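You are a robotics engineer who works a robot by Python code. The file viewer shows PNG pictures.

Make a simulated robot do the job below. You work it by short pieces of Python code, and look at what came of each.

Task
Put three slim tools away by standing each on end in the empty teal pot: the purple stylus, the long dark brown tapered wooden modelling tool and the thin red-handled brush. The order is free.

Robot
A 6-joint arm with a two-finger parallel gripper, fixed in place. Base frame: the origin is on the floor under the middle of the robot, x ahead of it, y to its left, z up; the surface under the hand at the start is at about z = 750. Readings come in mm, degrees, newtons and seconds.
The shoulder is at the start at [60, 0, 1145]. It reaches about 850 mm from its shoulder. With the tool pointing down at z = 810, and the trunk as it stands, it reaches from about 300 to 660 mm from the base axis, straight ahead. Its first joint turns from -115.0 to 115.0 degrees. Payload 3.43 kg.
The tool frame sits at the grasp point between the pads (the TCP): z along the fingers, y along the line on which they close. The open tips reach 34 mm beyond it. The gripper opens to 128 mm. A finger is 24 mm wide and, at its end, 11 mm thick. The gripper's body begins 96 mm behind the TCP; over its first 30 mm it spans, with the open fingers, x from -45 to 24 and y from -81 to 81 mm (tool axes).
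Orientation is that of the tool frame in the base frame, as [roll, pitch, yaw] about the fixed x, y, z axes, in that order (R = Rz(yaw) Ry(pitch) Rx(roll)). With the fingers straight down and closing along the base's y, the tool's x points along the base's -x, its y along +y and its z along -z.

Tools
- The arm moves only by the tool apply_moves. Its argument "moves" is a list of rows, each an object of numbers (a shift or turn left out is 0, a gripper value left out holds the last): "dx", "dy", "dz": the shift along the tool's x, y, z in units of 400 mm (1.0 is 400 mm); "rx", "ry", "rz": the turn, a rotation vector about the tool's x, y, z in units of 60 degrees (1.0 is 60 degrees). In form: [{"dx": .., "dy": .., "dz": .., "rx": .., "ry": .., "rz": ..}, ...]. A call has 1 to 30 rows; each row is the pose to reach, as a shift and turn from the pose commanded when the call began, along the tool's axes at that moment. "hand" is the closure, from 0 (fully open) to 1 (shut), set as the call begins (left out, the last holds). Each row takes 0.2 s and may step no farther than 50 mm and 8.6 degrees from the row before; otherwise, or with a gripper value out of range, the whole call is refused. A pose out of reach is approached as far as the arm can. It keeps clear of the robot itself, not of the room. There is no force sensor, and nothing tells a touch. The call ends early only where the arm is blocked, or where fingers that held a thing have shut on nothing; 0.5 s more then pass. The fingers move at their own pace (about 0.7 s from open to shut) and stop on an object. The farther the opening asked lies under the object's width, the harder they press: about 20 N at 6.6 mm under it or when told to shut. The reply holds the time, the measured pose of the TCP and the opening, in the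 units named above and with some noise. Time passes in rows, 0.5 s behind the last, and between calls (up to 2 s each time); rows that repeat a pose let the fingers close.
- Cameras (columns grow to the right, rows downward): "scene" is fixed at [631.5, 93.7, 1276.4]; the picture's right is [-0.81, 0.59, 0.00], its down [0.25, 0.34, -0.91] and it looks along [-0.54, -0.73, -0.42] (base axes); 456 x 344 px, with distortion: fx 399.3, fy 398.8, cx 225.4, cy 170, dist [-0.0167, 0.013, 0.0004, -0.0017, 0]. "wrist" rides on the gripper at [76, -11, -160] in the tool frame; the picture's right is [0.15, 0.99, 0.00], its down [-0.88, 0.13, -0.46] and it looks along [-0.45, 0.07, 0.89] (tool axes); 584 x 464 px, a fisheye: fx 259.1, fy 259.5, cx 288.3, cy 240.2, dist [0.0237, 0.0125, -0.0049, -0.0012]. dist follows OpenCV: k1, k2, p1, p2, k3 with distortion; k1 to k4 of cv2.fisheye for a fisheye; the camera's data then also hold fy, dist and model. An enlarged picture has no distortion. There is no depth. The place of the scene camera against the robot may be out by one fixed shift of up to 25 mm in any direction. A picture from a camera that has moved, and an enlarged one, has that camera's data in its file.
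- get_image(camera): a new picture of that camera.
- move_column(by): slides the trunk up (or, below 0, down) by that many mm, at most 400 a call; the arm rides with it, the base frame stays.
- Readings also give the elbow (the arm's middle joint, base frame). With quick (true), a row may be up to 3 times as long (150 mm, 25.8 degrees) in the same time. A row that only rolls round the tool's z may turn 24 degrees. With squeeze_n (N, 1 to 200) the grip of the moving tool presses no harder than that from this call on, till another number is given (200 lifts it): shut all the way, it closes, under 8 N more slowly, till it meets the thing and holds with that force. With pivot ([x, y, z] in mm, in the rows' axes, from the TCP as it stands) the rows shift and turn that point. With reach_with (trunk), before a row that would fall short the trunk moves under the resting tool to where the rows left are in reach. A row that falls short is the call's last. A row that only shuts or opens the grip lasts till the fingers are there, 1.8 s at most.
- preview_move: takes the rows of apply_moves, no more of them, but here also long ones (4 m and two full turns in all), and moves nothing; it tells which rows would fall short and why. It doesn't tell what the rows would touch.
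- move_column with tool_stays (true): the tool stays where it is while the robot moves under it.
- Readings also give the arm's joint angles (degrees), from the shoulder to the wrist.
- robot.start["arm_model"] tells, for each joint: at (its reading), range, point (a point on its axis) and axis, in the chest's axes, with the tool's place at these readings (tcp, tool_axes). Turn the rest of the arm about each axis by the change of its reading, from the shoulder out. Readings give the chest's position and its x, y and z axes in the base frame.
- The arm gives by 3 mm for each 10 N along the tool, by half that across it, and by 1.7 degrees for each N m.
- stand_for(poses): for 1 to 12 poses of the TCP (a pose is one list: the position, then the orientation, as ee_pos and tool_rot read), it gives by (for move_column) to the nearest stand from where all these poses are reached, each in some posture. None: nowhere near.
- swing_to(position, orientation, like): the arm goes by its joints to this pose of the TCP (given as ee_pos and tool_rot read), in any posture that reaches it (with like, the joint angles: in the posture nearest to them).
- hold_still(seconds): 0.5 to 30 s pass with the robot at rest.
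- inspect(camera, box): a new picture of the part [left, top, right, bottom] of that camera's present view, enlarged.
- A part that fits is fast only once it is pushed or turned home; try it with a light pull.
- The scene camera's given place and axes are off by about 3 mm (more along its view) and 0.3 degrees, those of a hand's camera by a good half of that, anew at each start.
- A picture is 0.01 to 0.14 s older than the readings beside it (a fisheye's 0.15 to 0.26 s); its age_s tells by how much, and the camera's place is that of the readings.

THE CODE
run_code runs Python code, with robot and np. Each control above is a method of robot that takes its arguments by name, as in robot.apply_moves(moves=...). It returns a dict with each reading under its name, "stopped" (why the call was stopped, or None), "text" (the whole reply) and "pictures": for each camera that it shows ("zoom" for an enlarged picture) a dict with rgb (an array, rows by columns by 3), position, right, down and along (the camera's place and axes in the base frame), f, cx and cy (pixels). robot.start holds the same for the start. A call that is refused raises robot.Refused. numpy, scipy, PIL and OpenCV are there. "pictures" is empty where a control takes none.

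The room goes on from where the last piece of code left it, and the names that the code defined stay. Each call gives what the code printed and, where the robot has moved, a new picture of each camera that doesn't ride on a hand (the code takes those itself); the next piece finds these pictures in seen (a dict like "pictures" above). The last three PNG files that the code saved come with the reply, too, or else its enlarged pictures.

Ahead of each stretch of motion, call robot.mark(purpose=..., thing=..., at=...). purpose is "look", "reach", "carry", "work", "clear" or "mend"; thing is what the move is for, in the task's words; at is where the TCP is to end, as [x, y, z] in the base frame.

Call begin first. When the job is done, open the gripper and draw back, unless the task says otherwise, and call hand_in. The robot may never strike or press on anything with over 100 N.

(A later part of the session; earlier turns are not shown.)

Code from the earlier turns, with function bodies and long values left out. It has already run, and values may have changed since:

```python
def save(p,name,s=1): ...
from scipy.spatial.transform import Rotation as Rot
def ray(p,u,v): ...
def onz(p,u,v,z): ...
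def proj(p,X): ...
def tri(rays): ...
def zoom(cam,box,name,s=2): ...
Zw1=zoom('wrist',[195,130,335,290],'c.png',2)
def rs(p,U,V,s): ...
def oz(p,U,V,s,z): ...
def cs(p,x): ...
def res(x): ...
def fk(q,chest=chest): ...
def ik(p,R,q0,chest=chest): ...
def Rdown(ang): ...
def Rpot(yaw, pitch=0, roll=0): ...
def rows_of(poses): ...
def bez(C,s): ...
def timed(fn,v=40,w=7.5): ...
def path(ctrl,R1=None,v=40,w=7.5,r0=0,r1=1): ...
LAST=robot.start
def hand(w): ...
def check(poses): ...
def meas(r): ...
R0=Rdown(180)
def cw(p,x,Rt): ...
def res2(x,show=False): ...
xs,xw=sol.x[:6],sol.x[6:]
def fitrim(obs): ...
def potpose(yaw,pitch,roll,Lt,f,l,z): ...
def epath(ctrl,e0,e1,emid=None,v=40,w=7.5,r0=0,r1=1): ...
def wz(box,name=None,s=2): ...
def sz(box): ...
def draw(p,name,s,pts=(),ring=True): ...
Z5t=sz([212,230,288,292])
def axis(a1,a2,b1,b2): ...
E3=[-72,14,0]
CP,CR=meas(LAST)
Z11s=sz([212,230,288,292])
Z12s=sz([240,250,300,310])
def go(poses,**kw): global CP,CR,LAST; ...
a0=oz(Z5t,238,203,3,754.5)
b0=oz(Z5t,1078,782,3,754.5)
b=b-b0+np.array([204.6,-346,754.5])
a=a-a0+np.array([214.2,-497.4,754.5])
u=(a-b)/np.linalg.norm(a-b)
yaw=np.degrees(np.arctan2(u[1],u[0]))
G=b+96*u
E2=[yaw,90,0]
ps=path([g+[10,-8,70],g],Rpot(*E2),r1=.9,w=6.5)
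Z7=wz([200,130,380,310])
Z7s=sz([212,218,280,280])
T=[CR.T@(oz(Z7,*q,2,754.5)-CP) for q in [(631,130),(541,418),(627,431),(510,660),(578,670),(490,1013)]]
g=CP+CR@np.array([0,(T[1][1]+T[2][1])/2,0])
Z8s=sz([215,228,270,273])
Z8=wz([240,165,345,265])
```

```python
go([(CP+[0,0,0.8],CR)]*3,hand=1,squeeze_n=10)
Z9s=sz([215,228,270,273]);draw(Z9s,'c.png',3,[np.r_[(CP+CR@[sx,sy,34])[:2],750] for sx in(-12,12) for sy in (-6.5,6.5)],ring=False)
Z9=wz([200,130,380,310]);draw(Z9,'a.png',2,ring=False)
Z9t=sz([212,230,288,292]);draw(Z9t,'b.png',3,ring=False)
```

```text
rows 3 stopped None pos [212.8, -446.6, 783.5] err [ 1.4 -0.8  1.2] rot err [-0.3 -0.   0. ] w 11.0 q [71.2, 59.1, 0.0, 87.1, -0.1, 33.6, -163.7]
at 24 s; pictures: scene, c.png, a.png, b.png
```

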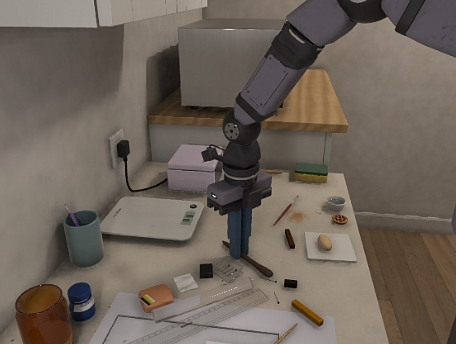

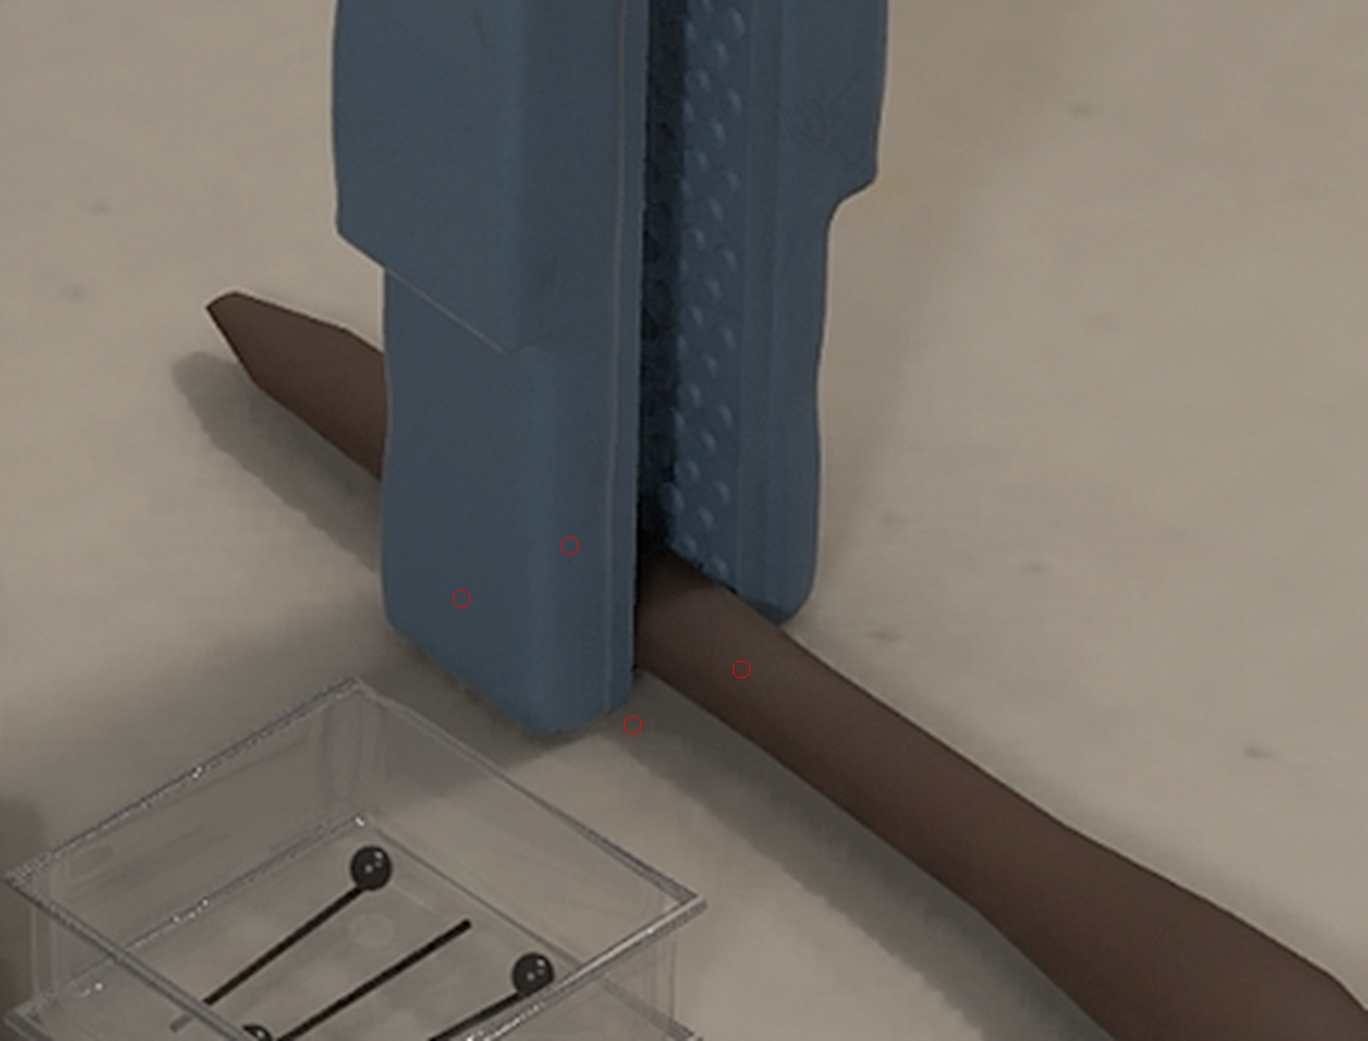

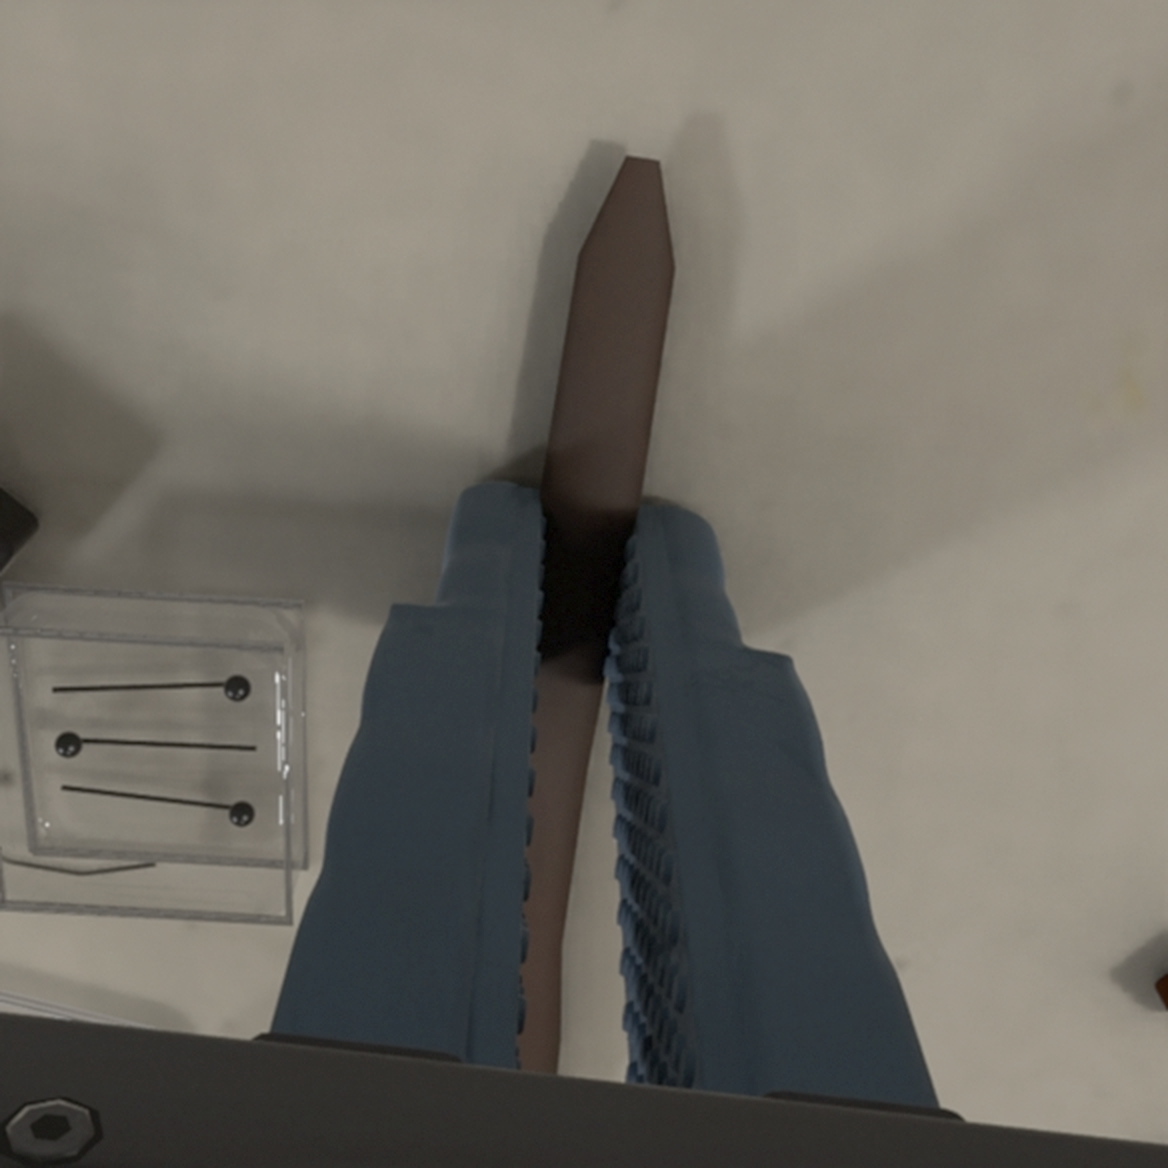

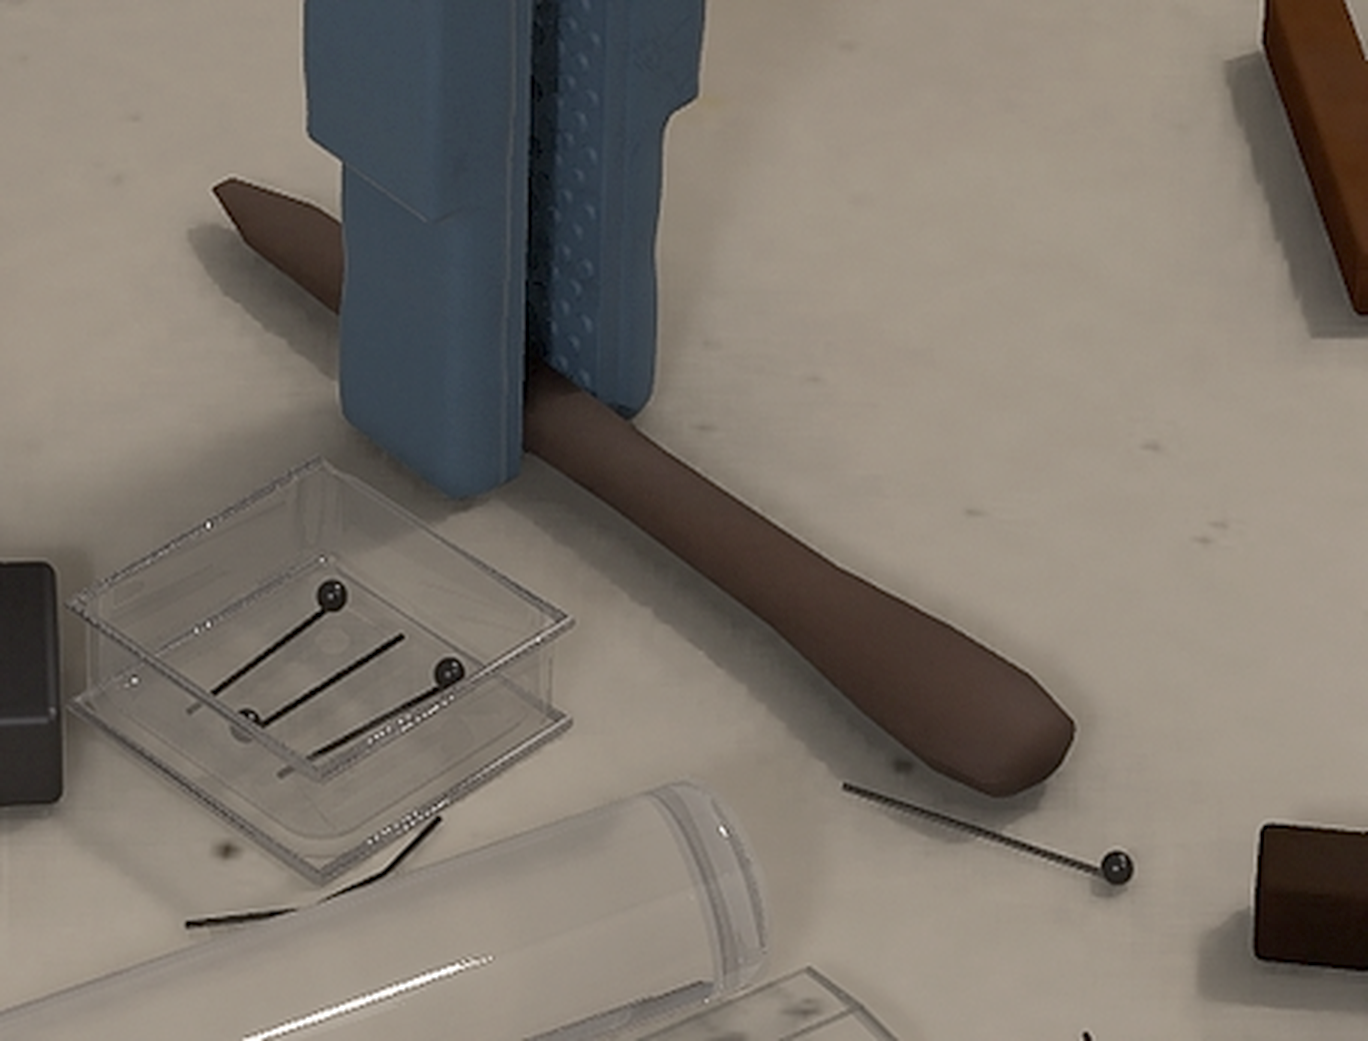

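```python
go([(CP+[0,0,-1.0],CR),(CP+[0,0,-3.4],CR)],hand=hand(22))
Z8s=sz([215,228,270,273]);draw(Z8s,'c.png',3,[np.r_[(CP+CR@[sx,sy,34])[:2],750] for sx in(-12,12) for sy in (-11.5,11.5)],ring=False)
Z8=wz([240,165,345,265]);draw(Z8,'a.png',2,ring=False)
```

```text
rows 2 stopped None pos [212.0, -446.0, 784.0] err [ 0.6 -0.2  5.1] rot err [ 0.1 -0.5  0. ] w 20.7 q [71.2, 59.5, 0.0, 86.4, 0.7, 34.1, -164.4]
at 25 s; pictures: scene, c.png, a.png
```

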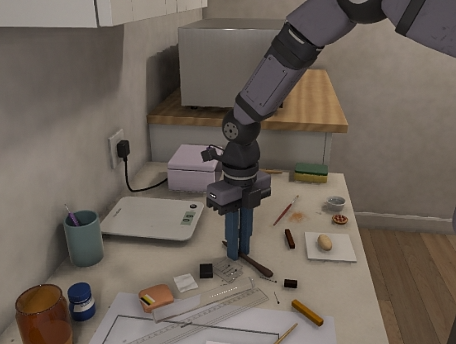

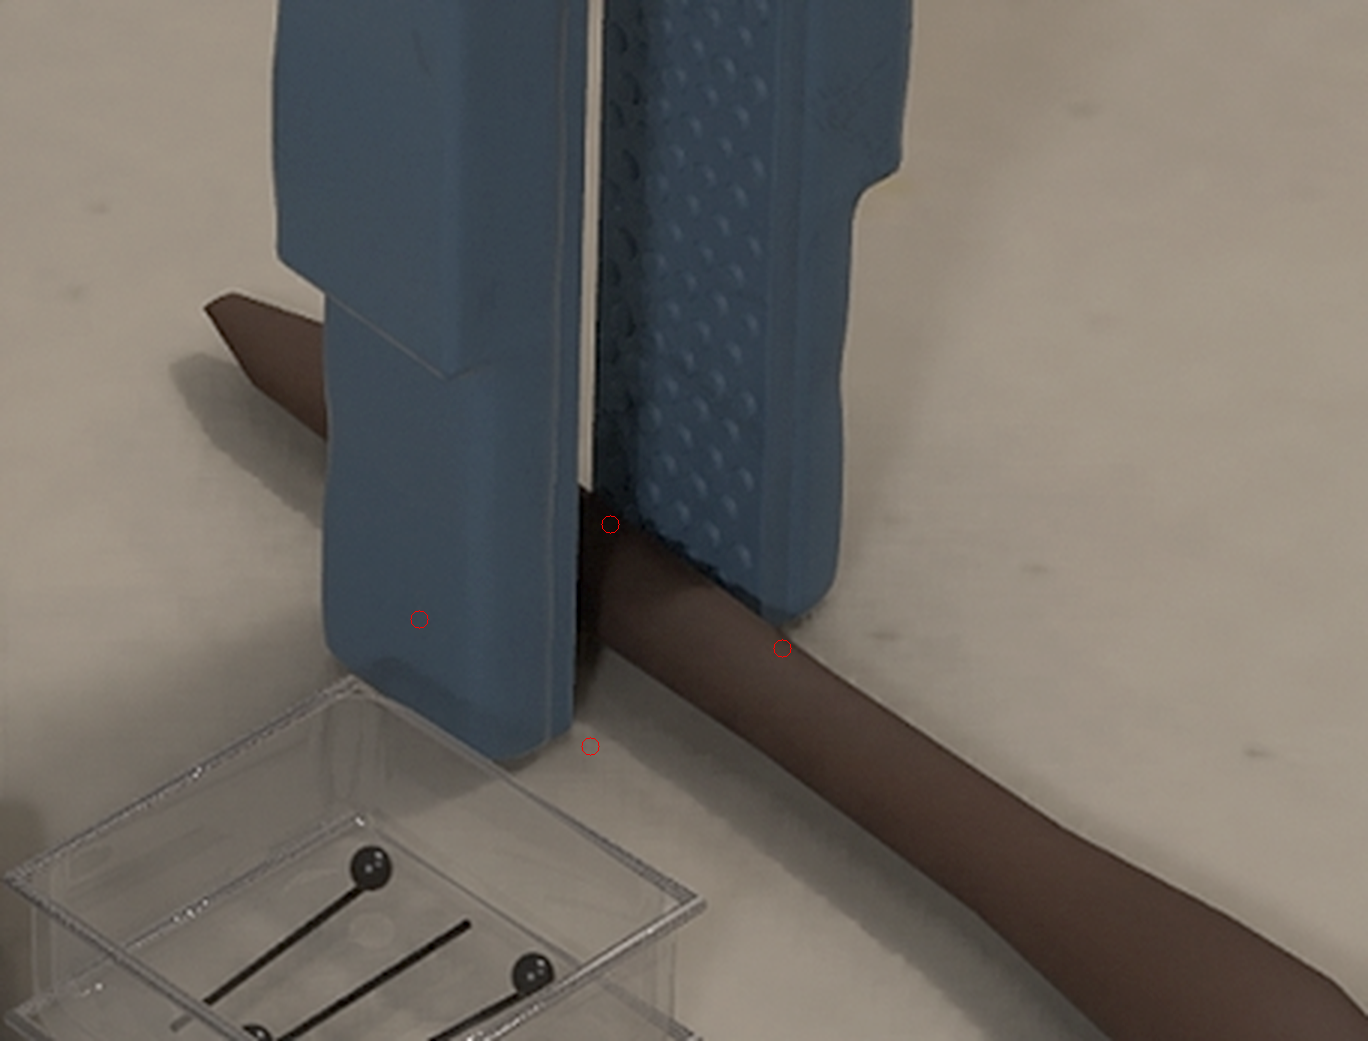

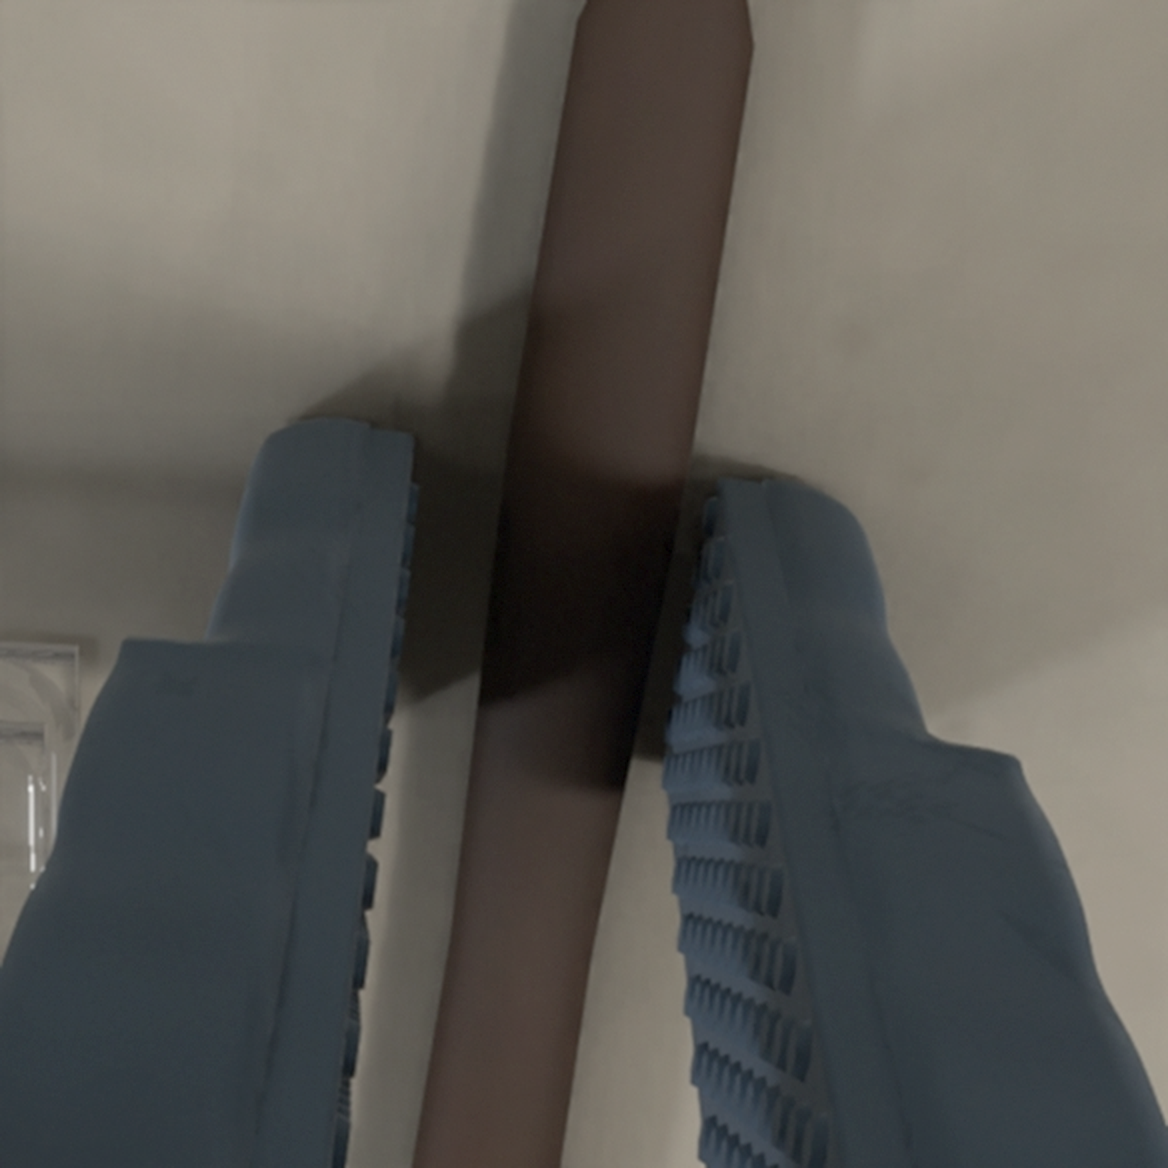

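```python
g=CP.copy();g[2]=782.0
go([(g,CR)]*3,hand=1,squeeze_n=10)
go([(CP+[0,0,dz],CR) for dz in (3,7,12)])
Z9=wz([200,130,380,310]);draw(Z9,'a.png',2,ring=False)
Z9t=sz([212,230,288,292]);draw(Z9t,'b.png',3,ring=False)
```

```text
rows 3 stopped None pos [210.8, -446.8, 784.0] err [-0.6 -1.   2. ] rot err [-0.1 -0.   0.2] w 10.9 q [71.2, 59.2, 0.0, 86.9, -0.1, 33.8, -164.0]
rows 3 stopped None pos [212.1, -446.3, 793.6] err [ 0.7 -0.5 -0.4] rot err [ 0.  -0.1  0.2] w 10.9 q [71.3, 57.8, 0.0, 87.5, 0.2, 34.6, -164.2]
at 27 s; pictures: scene, a.png, b.png
```

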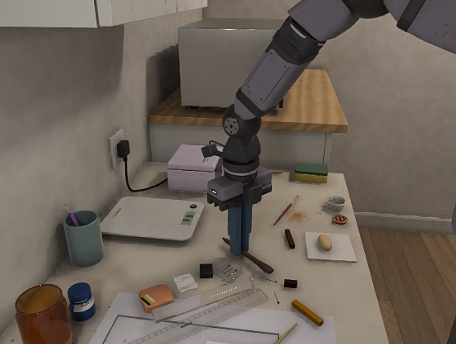

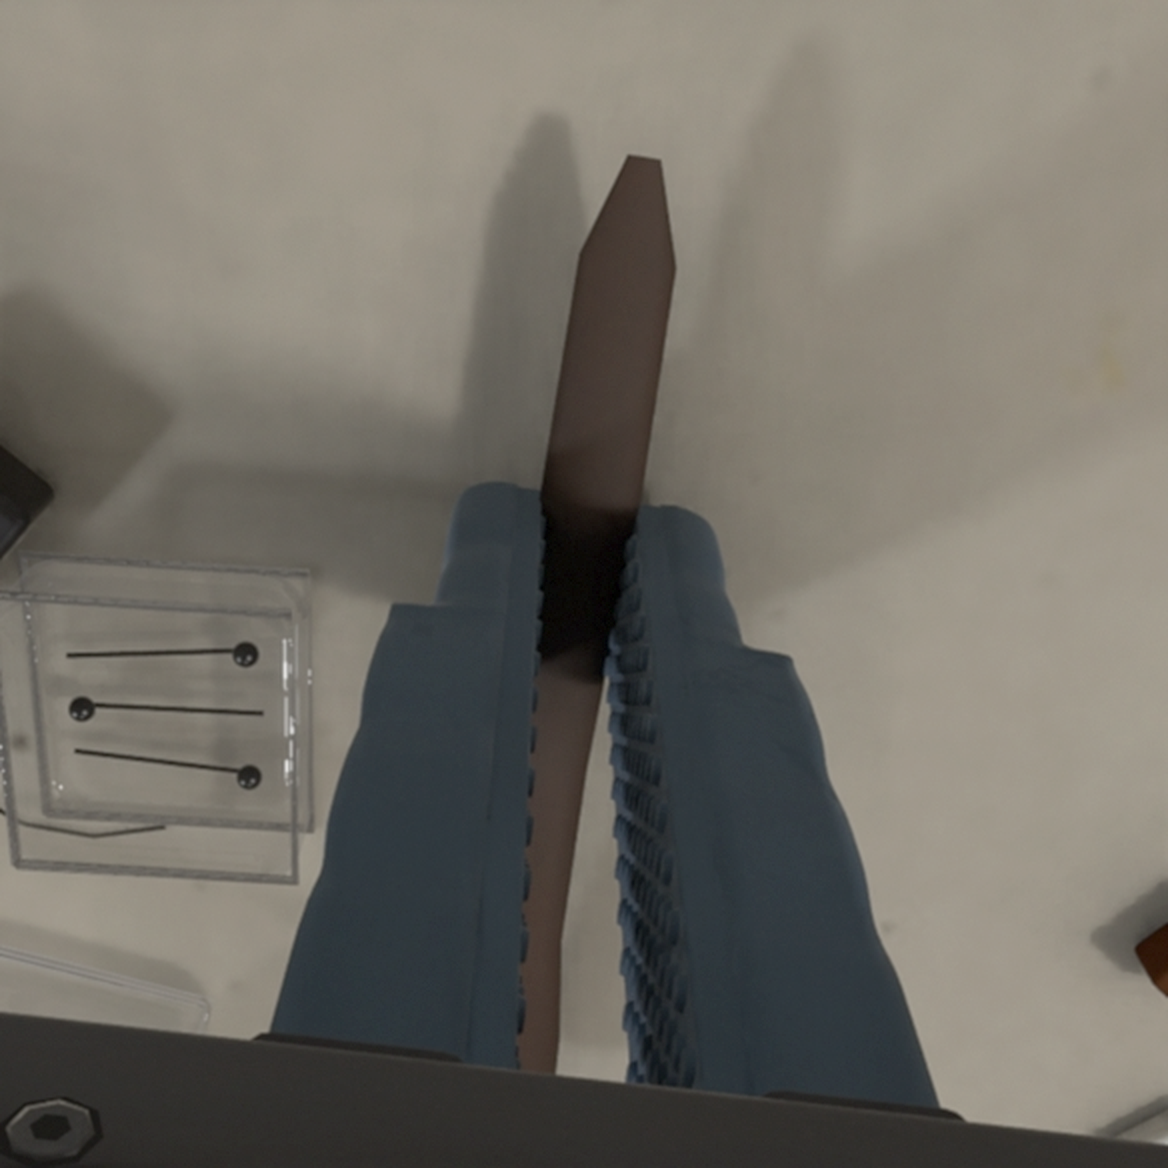

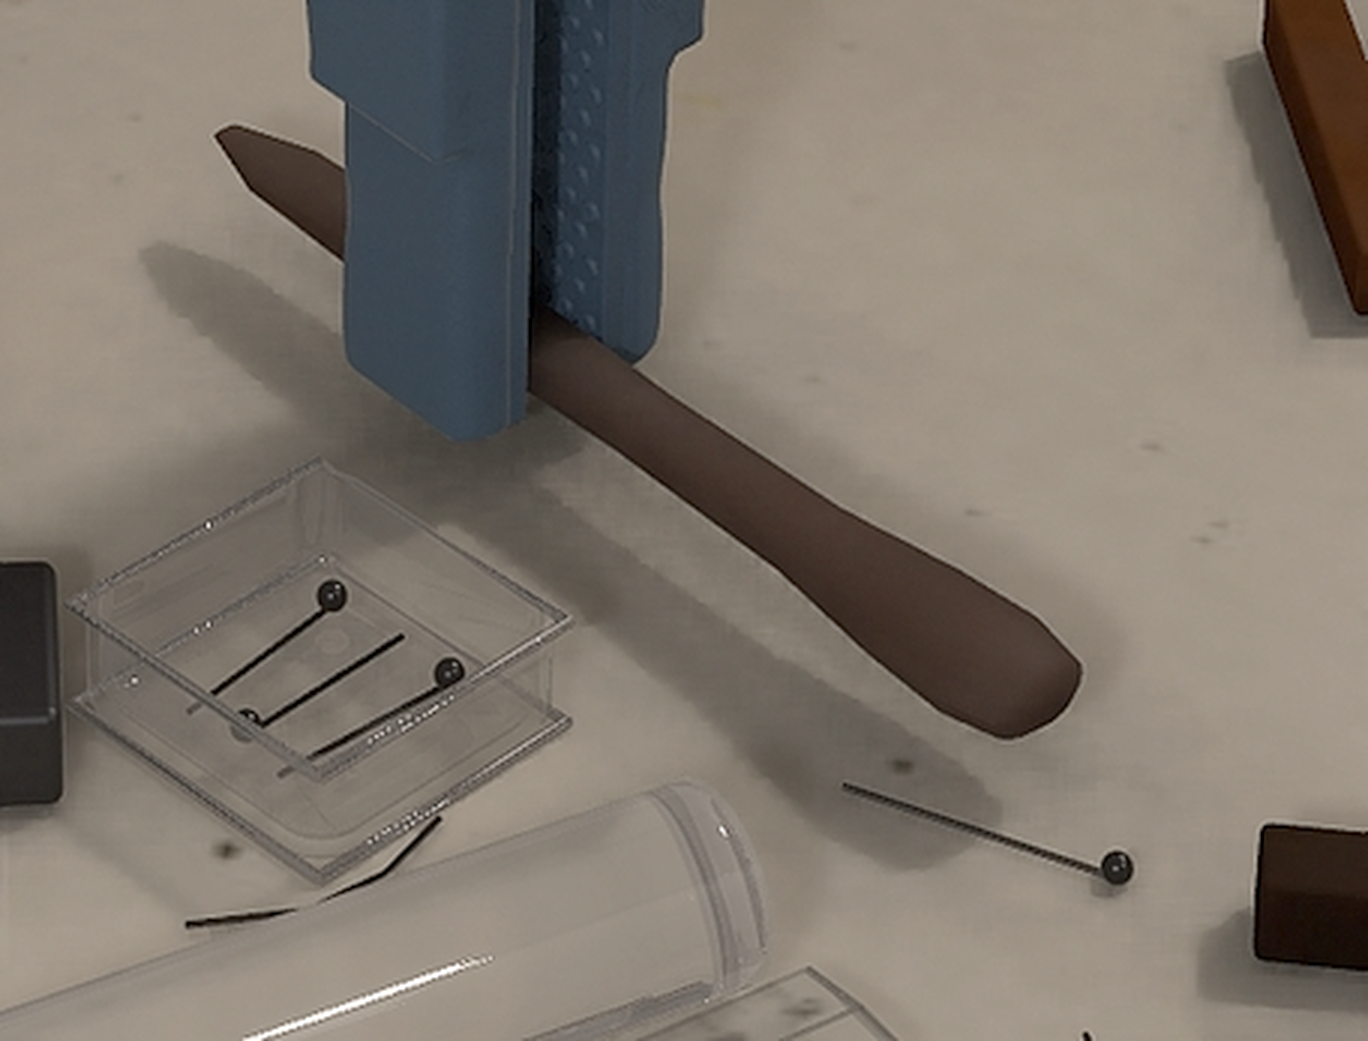

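```python
Lw=[-97,0,30]
ph,Rh=potpose(*E3,Lw,-8,-11,875)
pf,Rf=potpose(*E3,Lw,-13,-12,767)
ps=epath([CP+[0,0,110],ph+[-110,70,10],ph],E2,E3,[-118,52,0],r0=.03,r1=1,w=6,v=30)
ps=[(CP+(ps[0][0]-CP)*.35,CR)]+ps
t=robot.preview_move(moves=rows_of(ps))['text'];print(t);assert 'every row' in t
print(np.array([p+R@Lw for p,R in ps])[[0,1,2,3,4,5,-6,-5,-4,-3]])
robot.mark(purpose='carry',thing='dark brown wooden modelling tool',at=pf.tolist())
go(ps)
pts=[CP+CR@Lw,CP+CR@[54,0,30]]
Z10=wz([200,130,380,310]);draw(Z10,'a.png',2,pts)
Z10s=sz([25,120,150,270]);draw(Z10s,'b.png',3,pts)
```

```text
every row is in reach
[[ 207.1 -349.   767.6]
 [ 207.5 -349.3  774.1]
 [ 215.  -353.3  783.9]
 [ 225.7 -361.3  795.6]
 [ 238.3 -373.   807.5]
 [ 253.  -388.3  819.1]
 [ 383.7 -546.   872.1]
 [ 403.  -567.6  874.4]
 [ 422.  -587.9  875.5]
 [ 440.9 -606.7  875.6]]
rows 18 stopped None pos [457.3, -615.7, 977.5] err [1.2 1.3 1.1] rot err [0.1 0.  0.1] w 10.9 q [50.2, 63.0, 0.0, 77.4, -146.5, 40.3, -21.2]
at 31 s; pictures: scene, a.png, b.png
```

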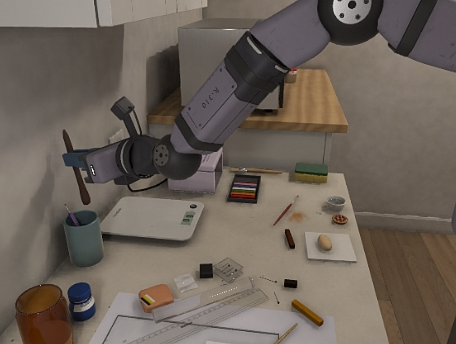

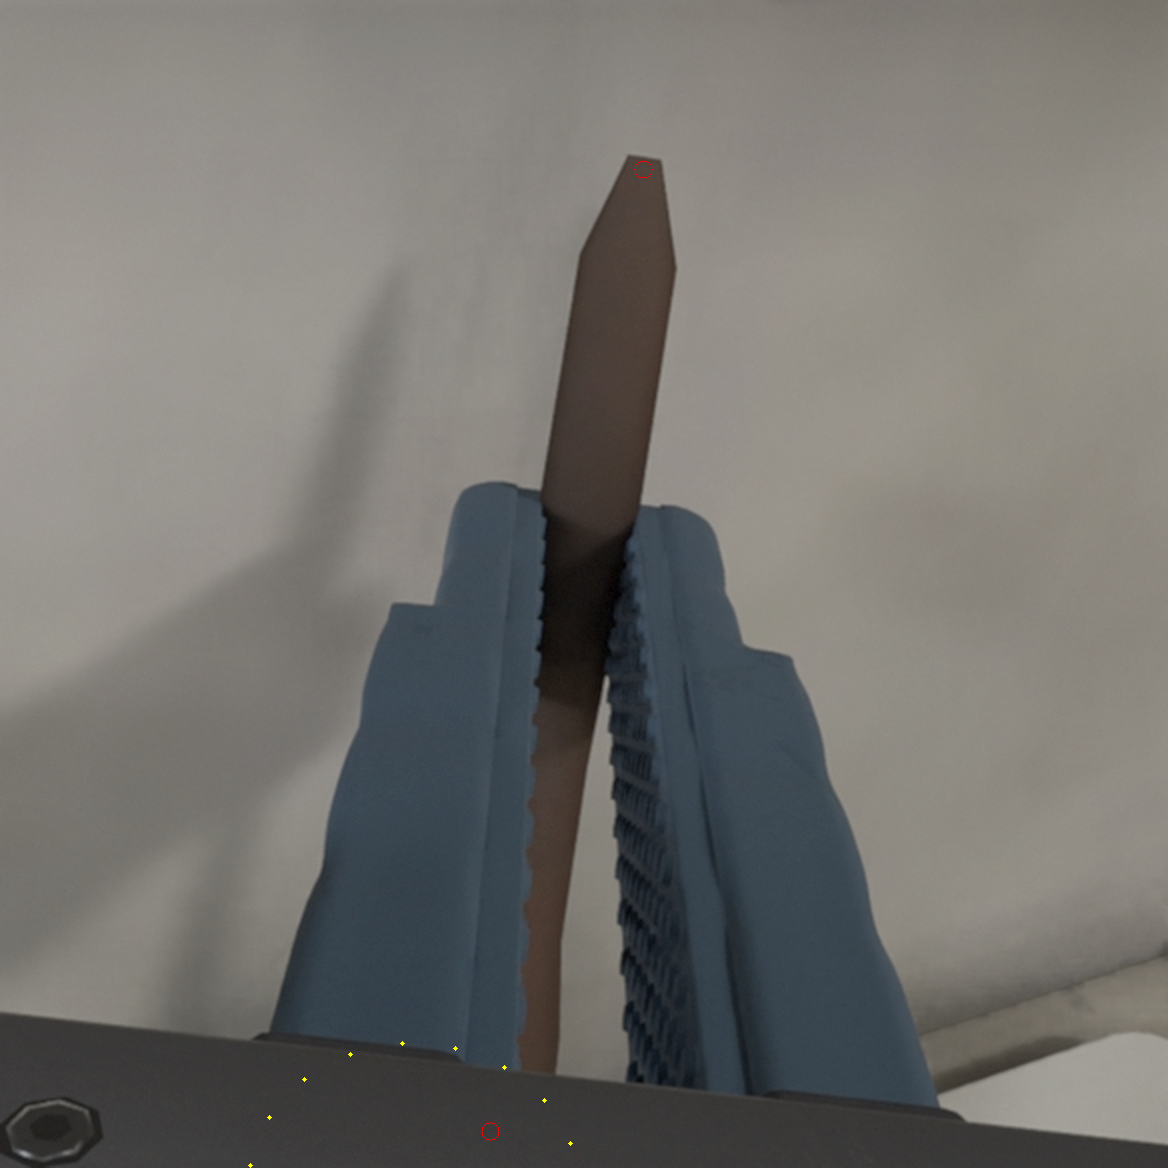

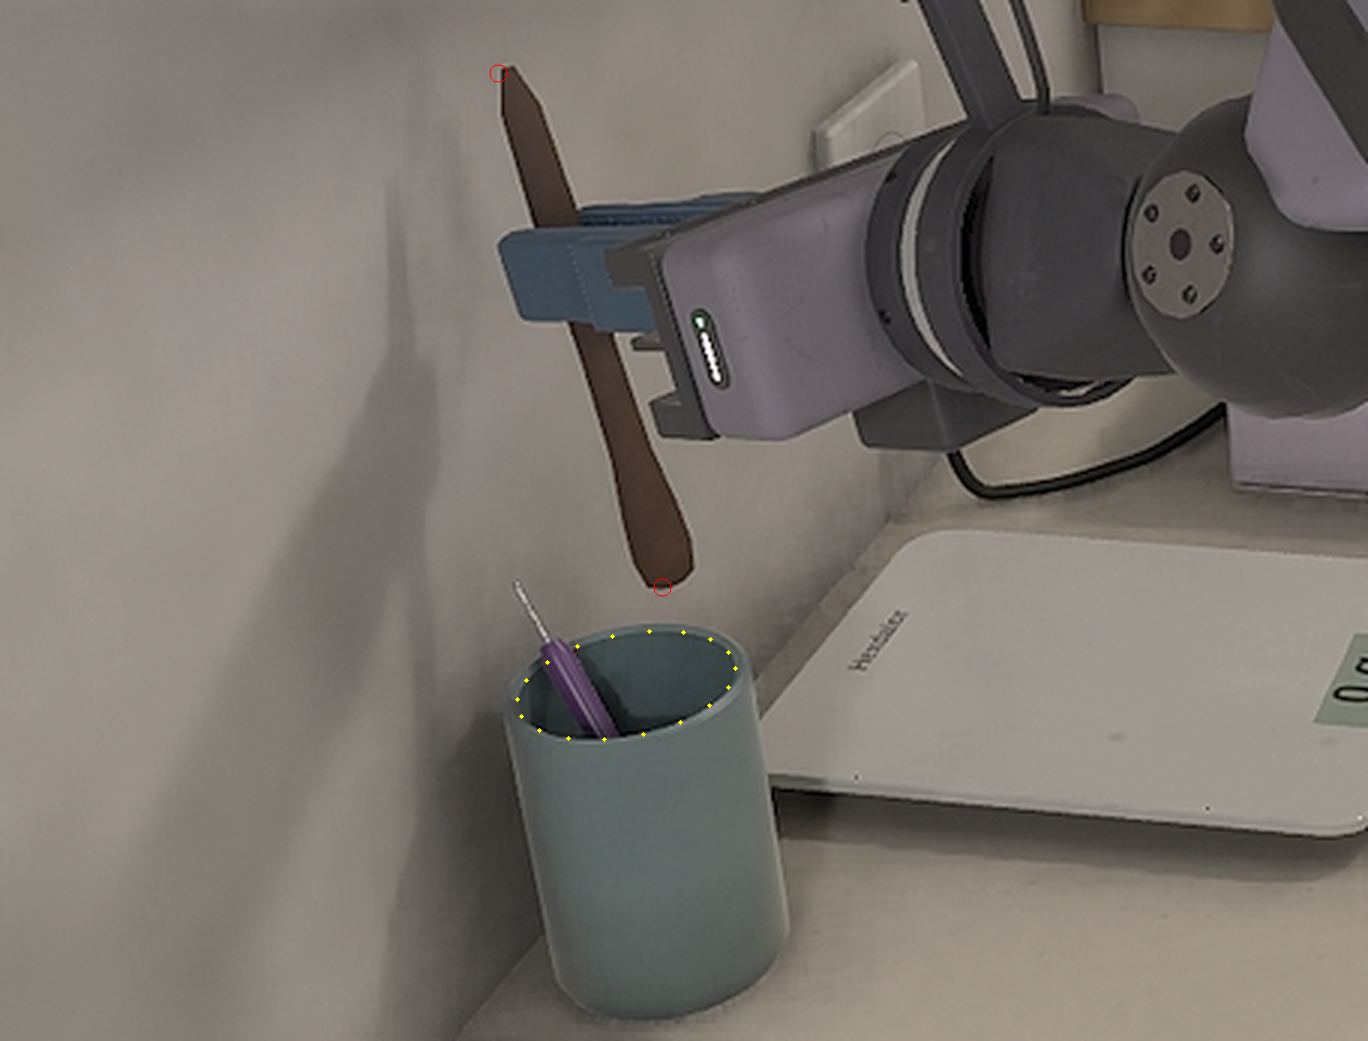

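```python
pf,Rf=potpose(*E3,Lw,-12.5,-11.5,766.5)
go(path([pf],v=30))
pts=[CP+CR@Lw,CP+CR@[54,0,30]]
Z10=wz([200,130,380,310]);draw(Z10,'a.png',2,pts)
Z10s=sz([40,175,135,270]);draw(Z10s,'b.png',3,pts)
```

```text
rows 6 stopped None pos [454.6, -611.6, 867.7] err [ 0.3  1.3 -0.2] rot err [0.1 0.  0.3] w 10.9 q [50.1, 80.1, 0.0, 66.0, -149.7, 45.2, -16.9]
at 33 s; pictures: scene, a.png, b.png
```

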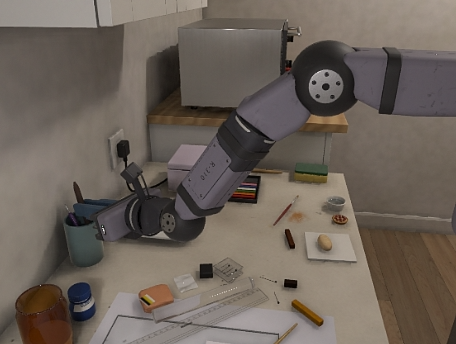

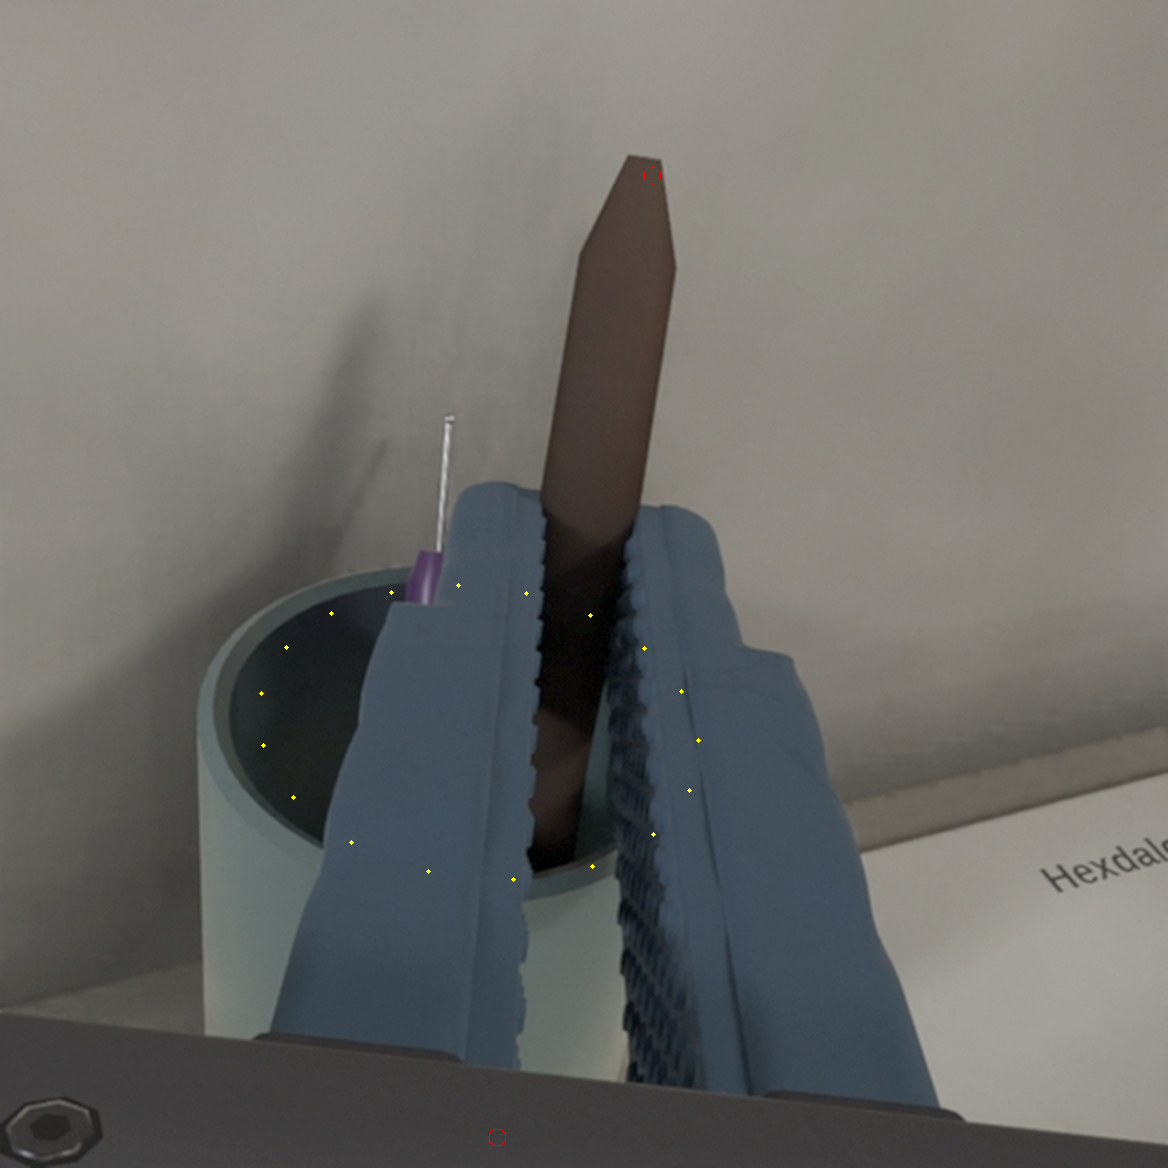

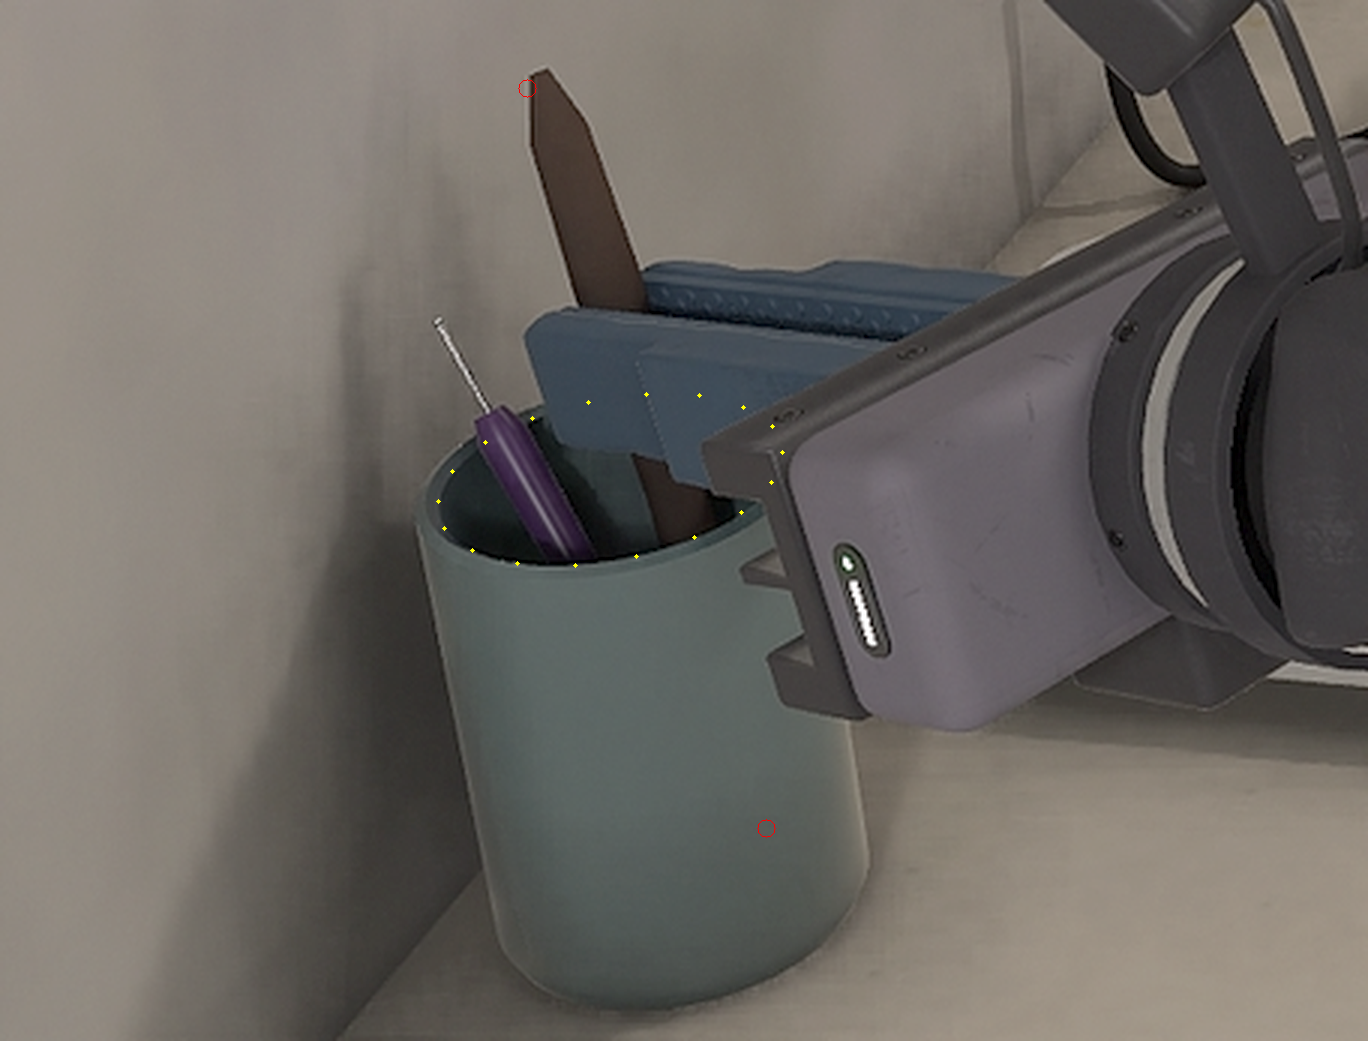

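```python
g=CP-CR[:,2]*55+[0,0,22]
robot.mark(purpose='clear',thing='dark brown wooden modelling tool',at=g.tolist())
r=go([(CP,CR)],hand=hand(23))
assert r['width']>19
go(path([CP-CR[:,2]*20+[0,0,8],g],v=36))
Z6=wz([210,150,360,300]);draw(Z6,'a.png',2)
Z6s=sz([40,175,135,270]);draw(Z6s,'b.png',3)
B=cw(Zw1,xw,R0)
# brush width profile from the first overhead picture
bt=oz(B,375,116,2,754);be=oz(B,567,642,2,753.5);ub=(bt-be)/np.linalg.norm(bt-be);nb=np.cross([0,0,1],ub);print(bt,be,np.linalg.norm(bt-be),np.degrees(np.arctan2(ub[1],ub[0])))
from scipy.ndimage import map_coordinates
for d in range(10,115,10):
    ts=np.arange(-8,8,.1);uv=proj(B,be+d*ub+ts[:,None]*nb);gch=map_coordinates(B['rgb'][:,:,1].astype(float),[uv[:,1],uv[:,0]],order=1)
    print(d,round((gch<(gch.min()+np.percentile(gch,65))/2).sum()*.1,1),end='; ')
```

```text
rows 1 stopped None pos [454.7, -611.5, 867.9] err [0.4 1.4 0. ] rot err [0.1 0.  0.4] w 23.0 q [50.1, 80.1, 0.0, 66.0, -149.7, 45.2, -16.9]
rows 4 stopped None pos [436.2, -562.2, 903.8] err [-1.6 -0.1  0.6] rot err [ 0.1 -0.   0.4] w 23.0 q [47.7, 67.7, 0.0, 87.6, -150.7, 53.7, -12.1]
[ -77.7 -555.7  754. ] [  76.6 -485.7  753.5] 169.47813668723632 -155.59943167619403
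10 4.4; 20 5.0; 30 5.3; 40 5.9; 50 6.3; 60 6.7; 70 6.6; 80 6.6; 90 6.6; 100 6.2; 110 5.3;
at 35 s; pictures: scene, a.png, b.png
```

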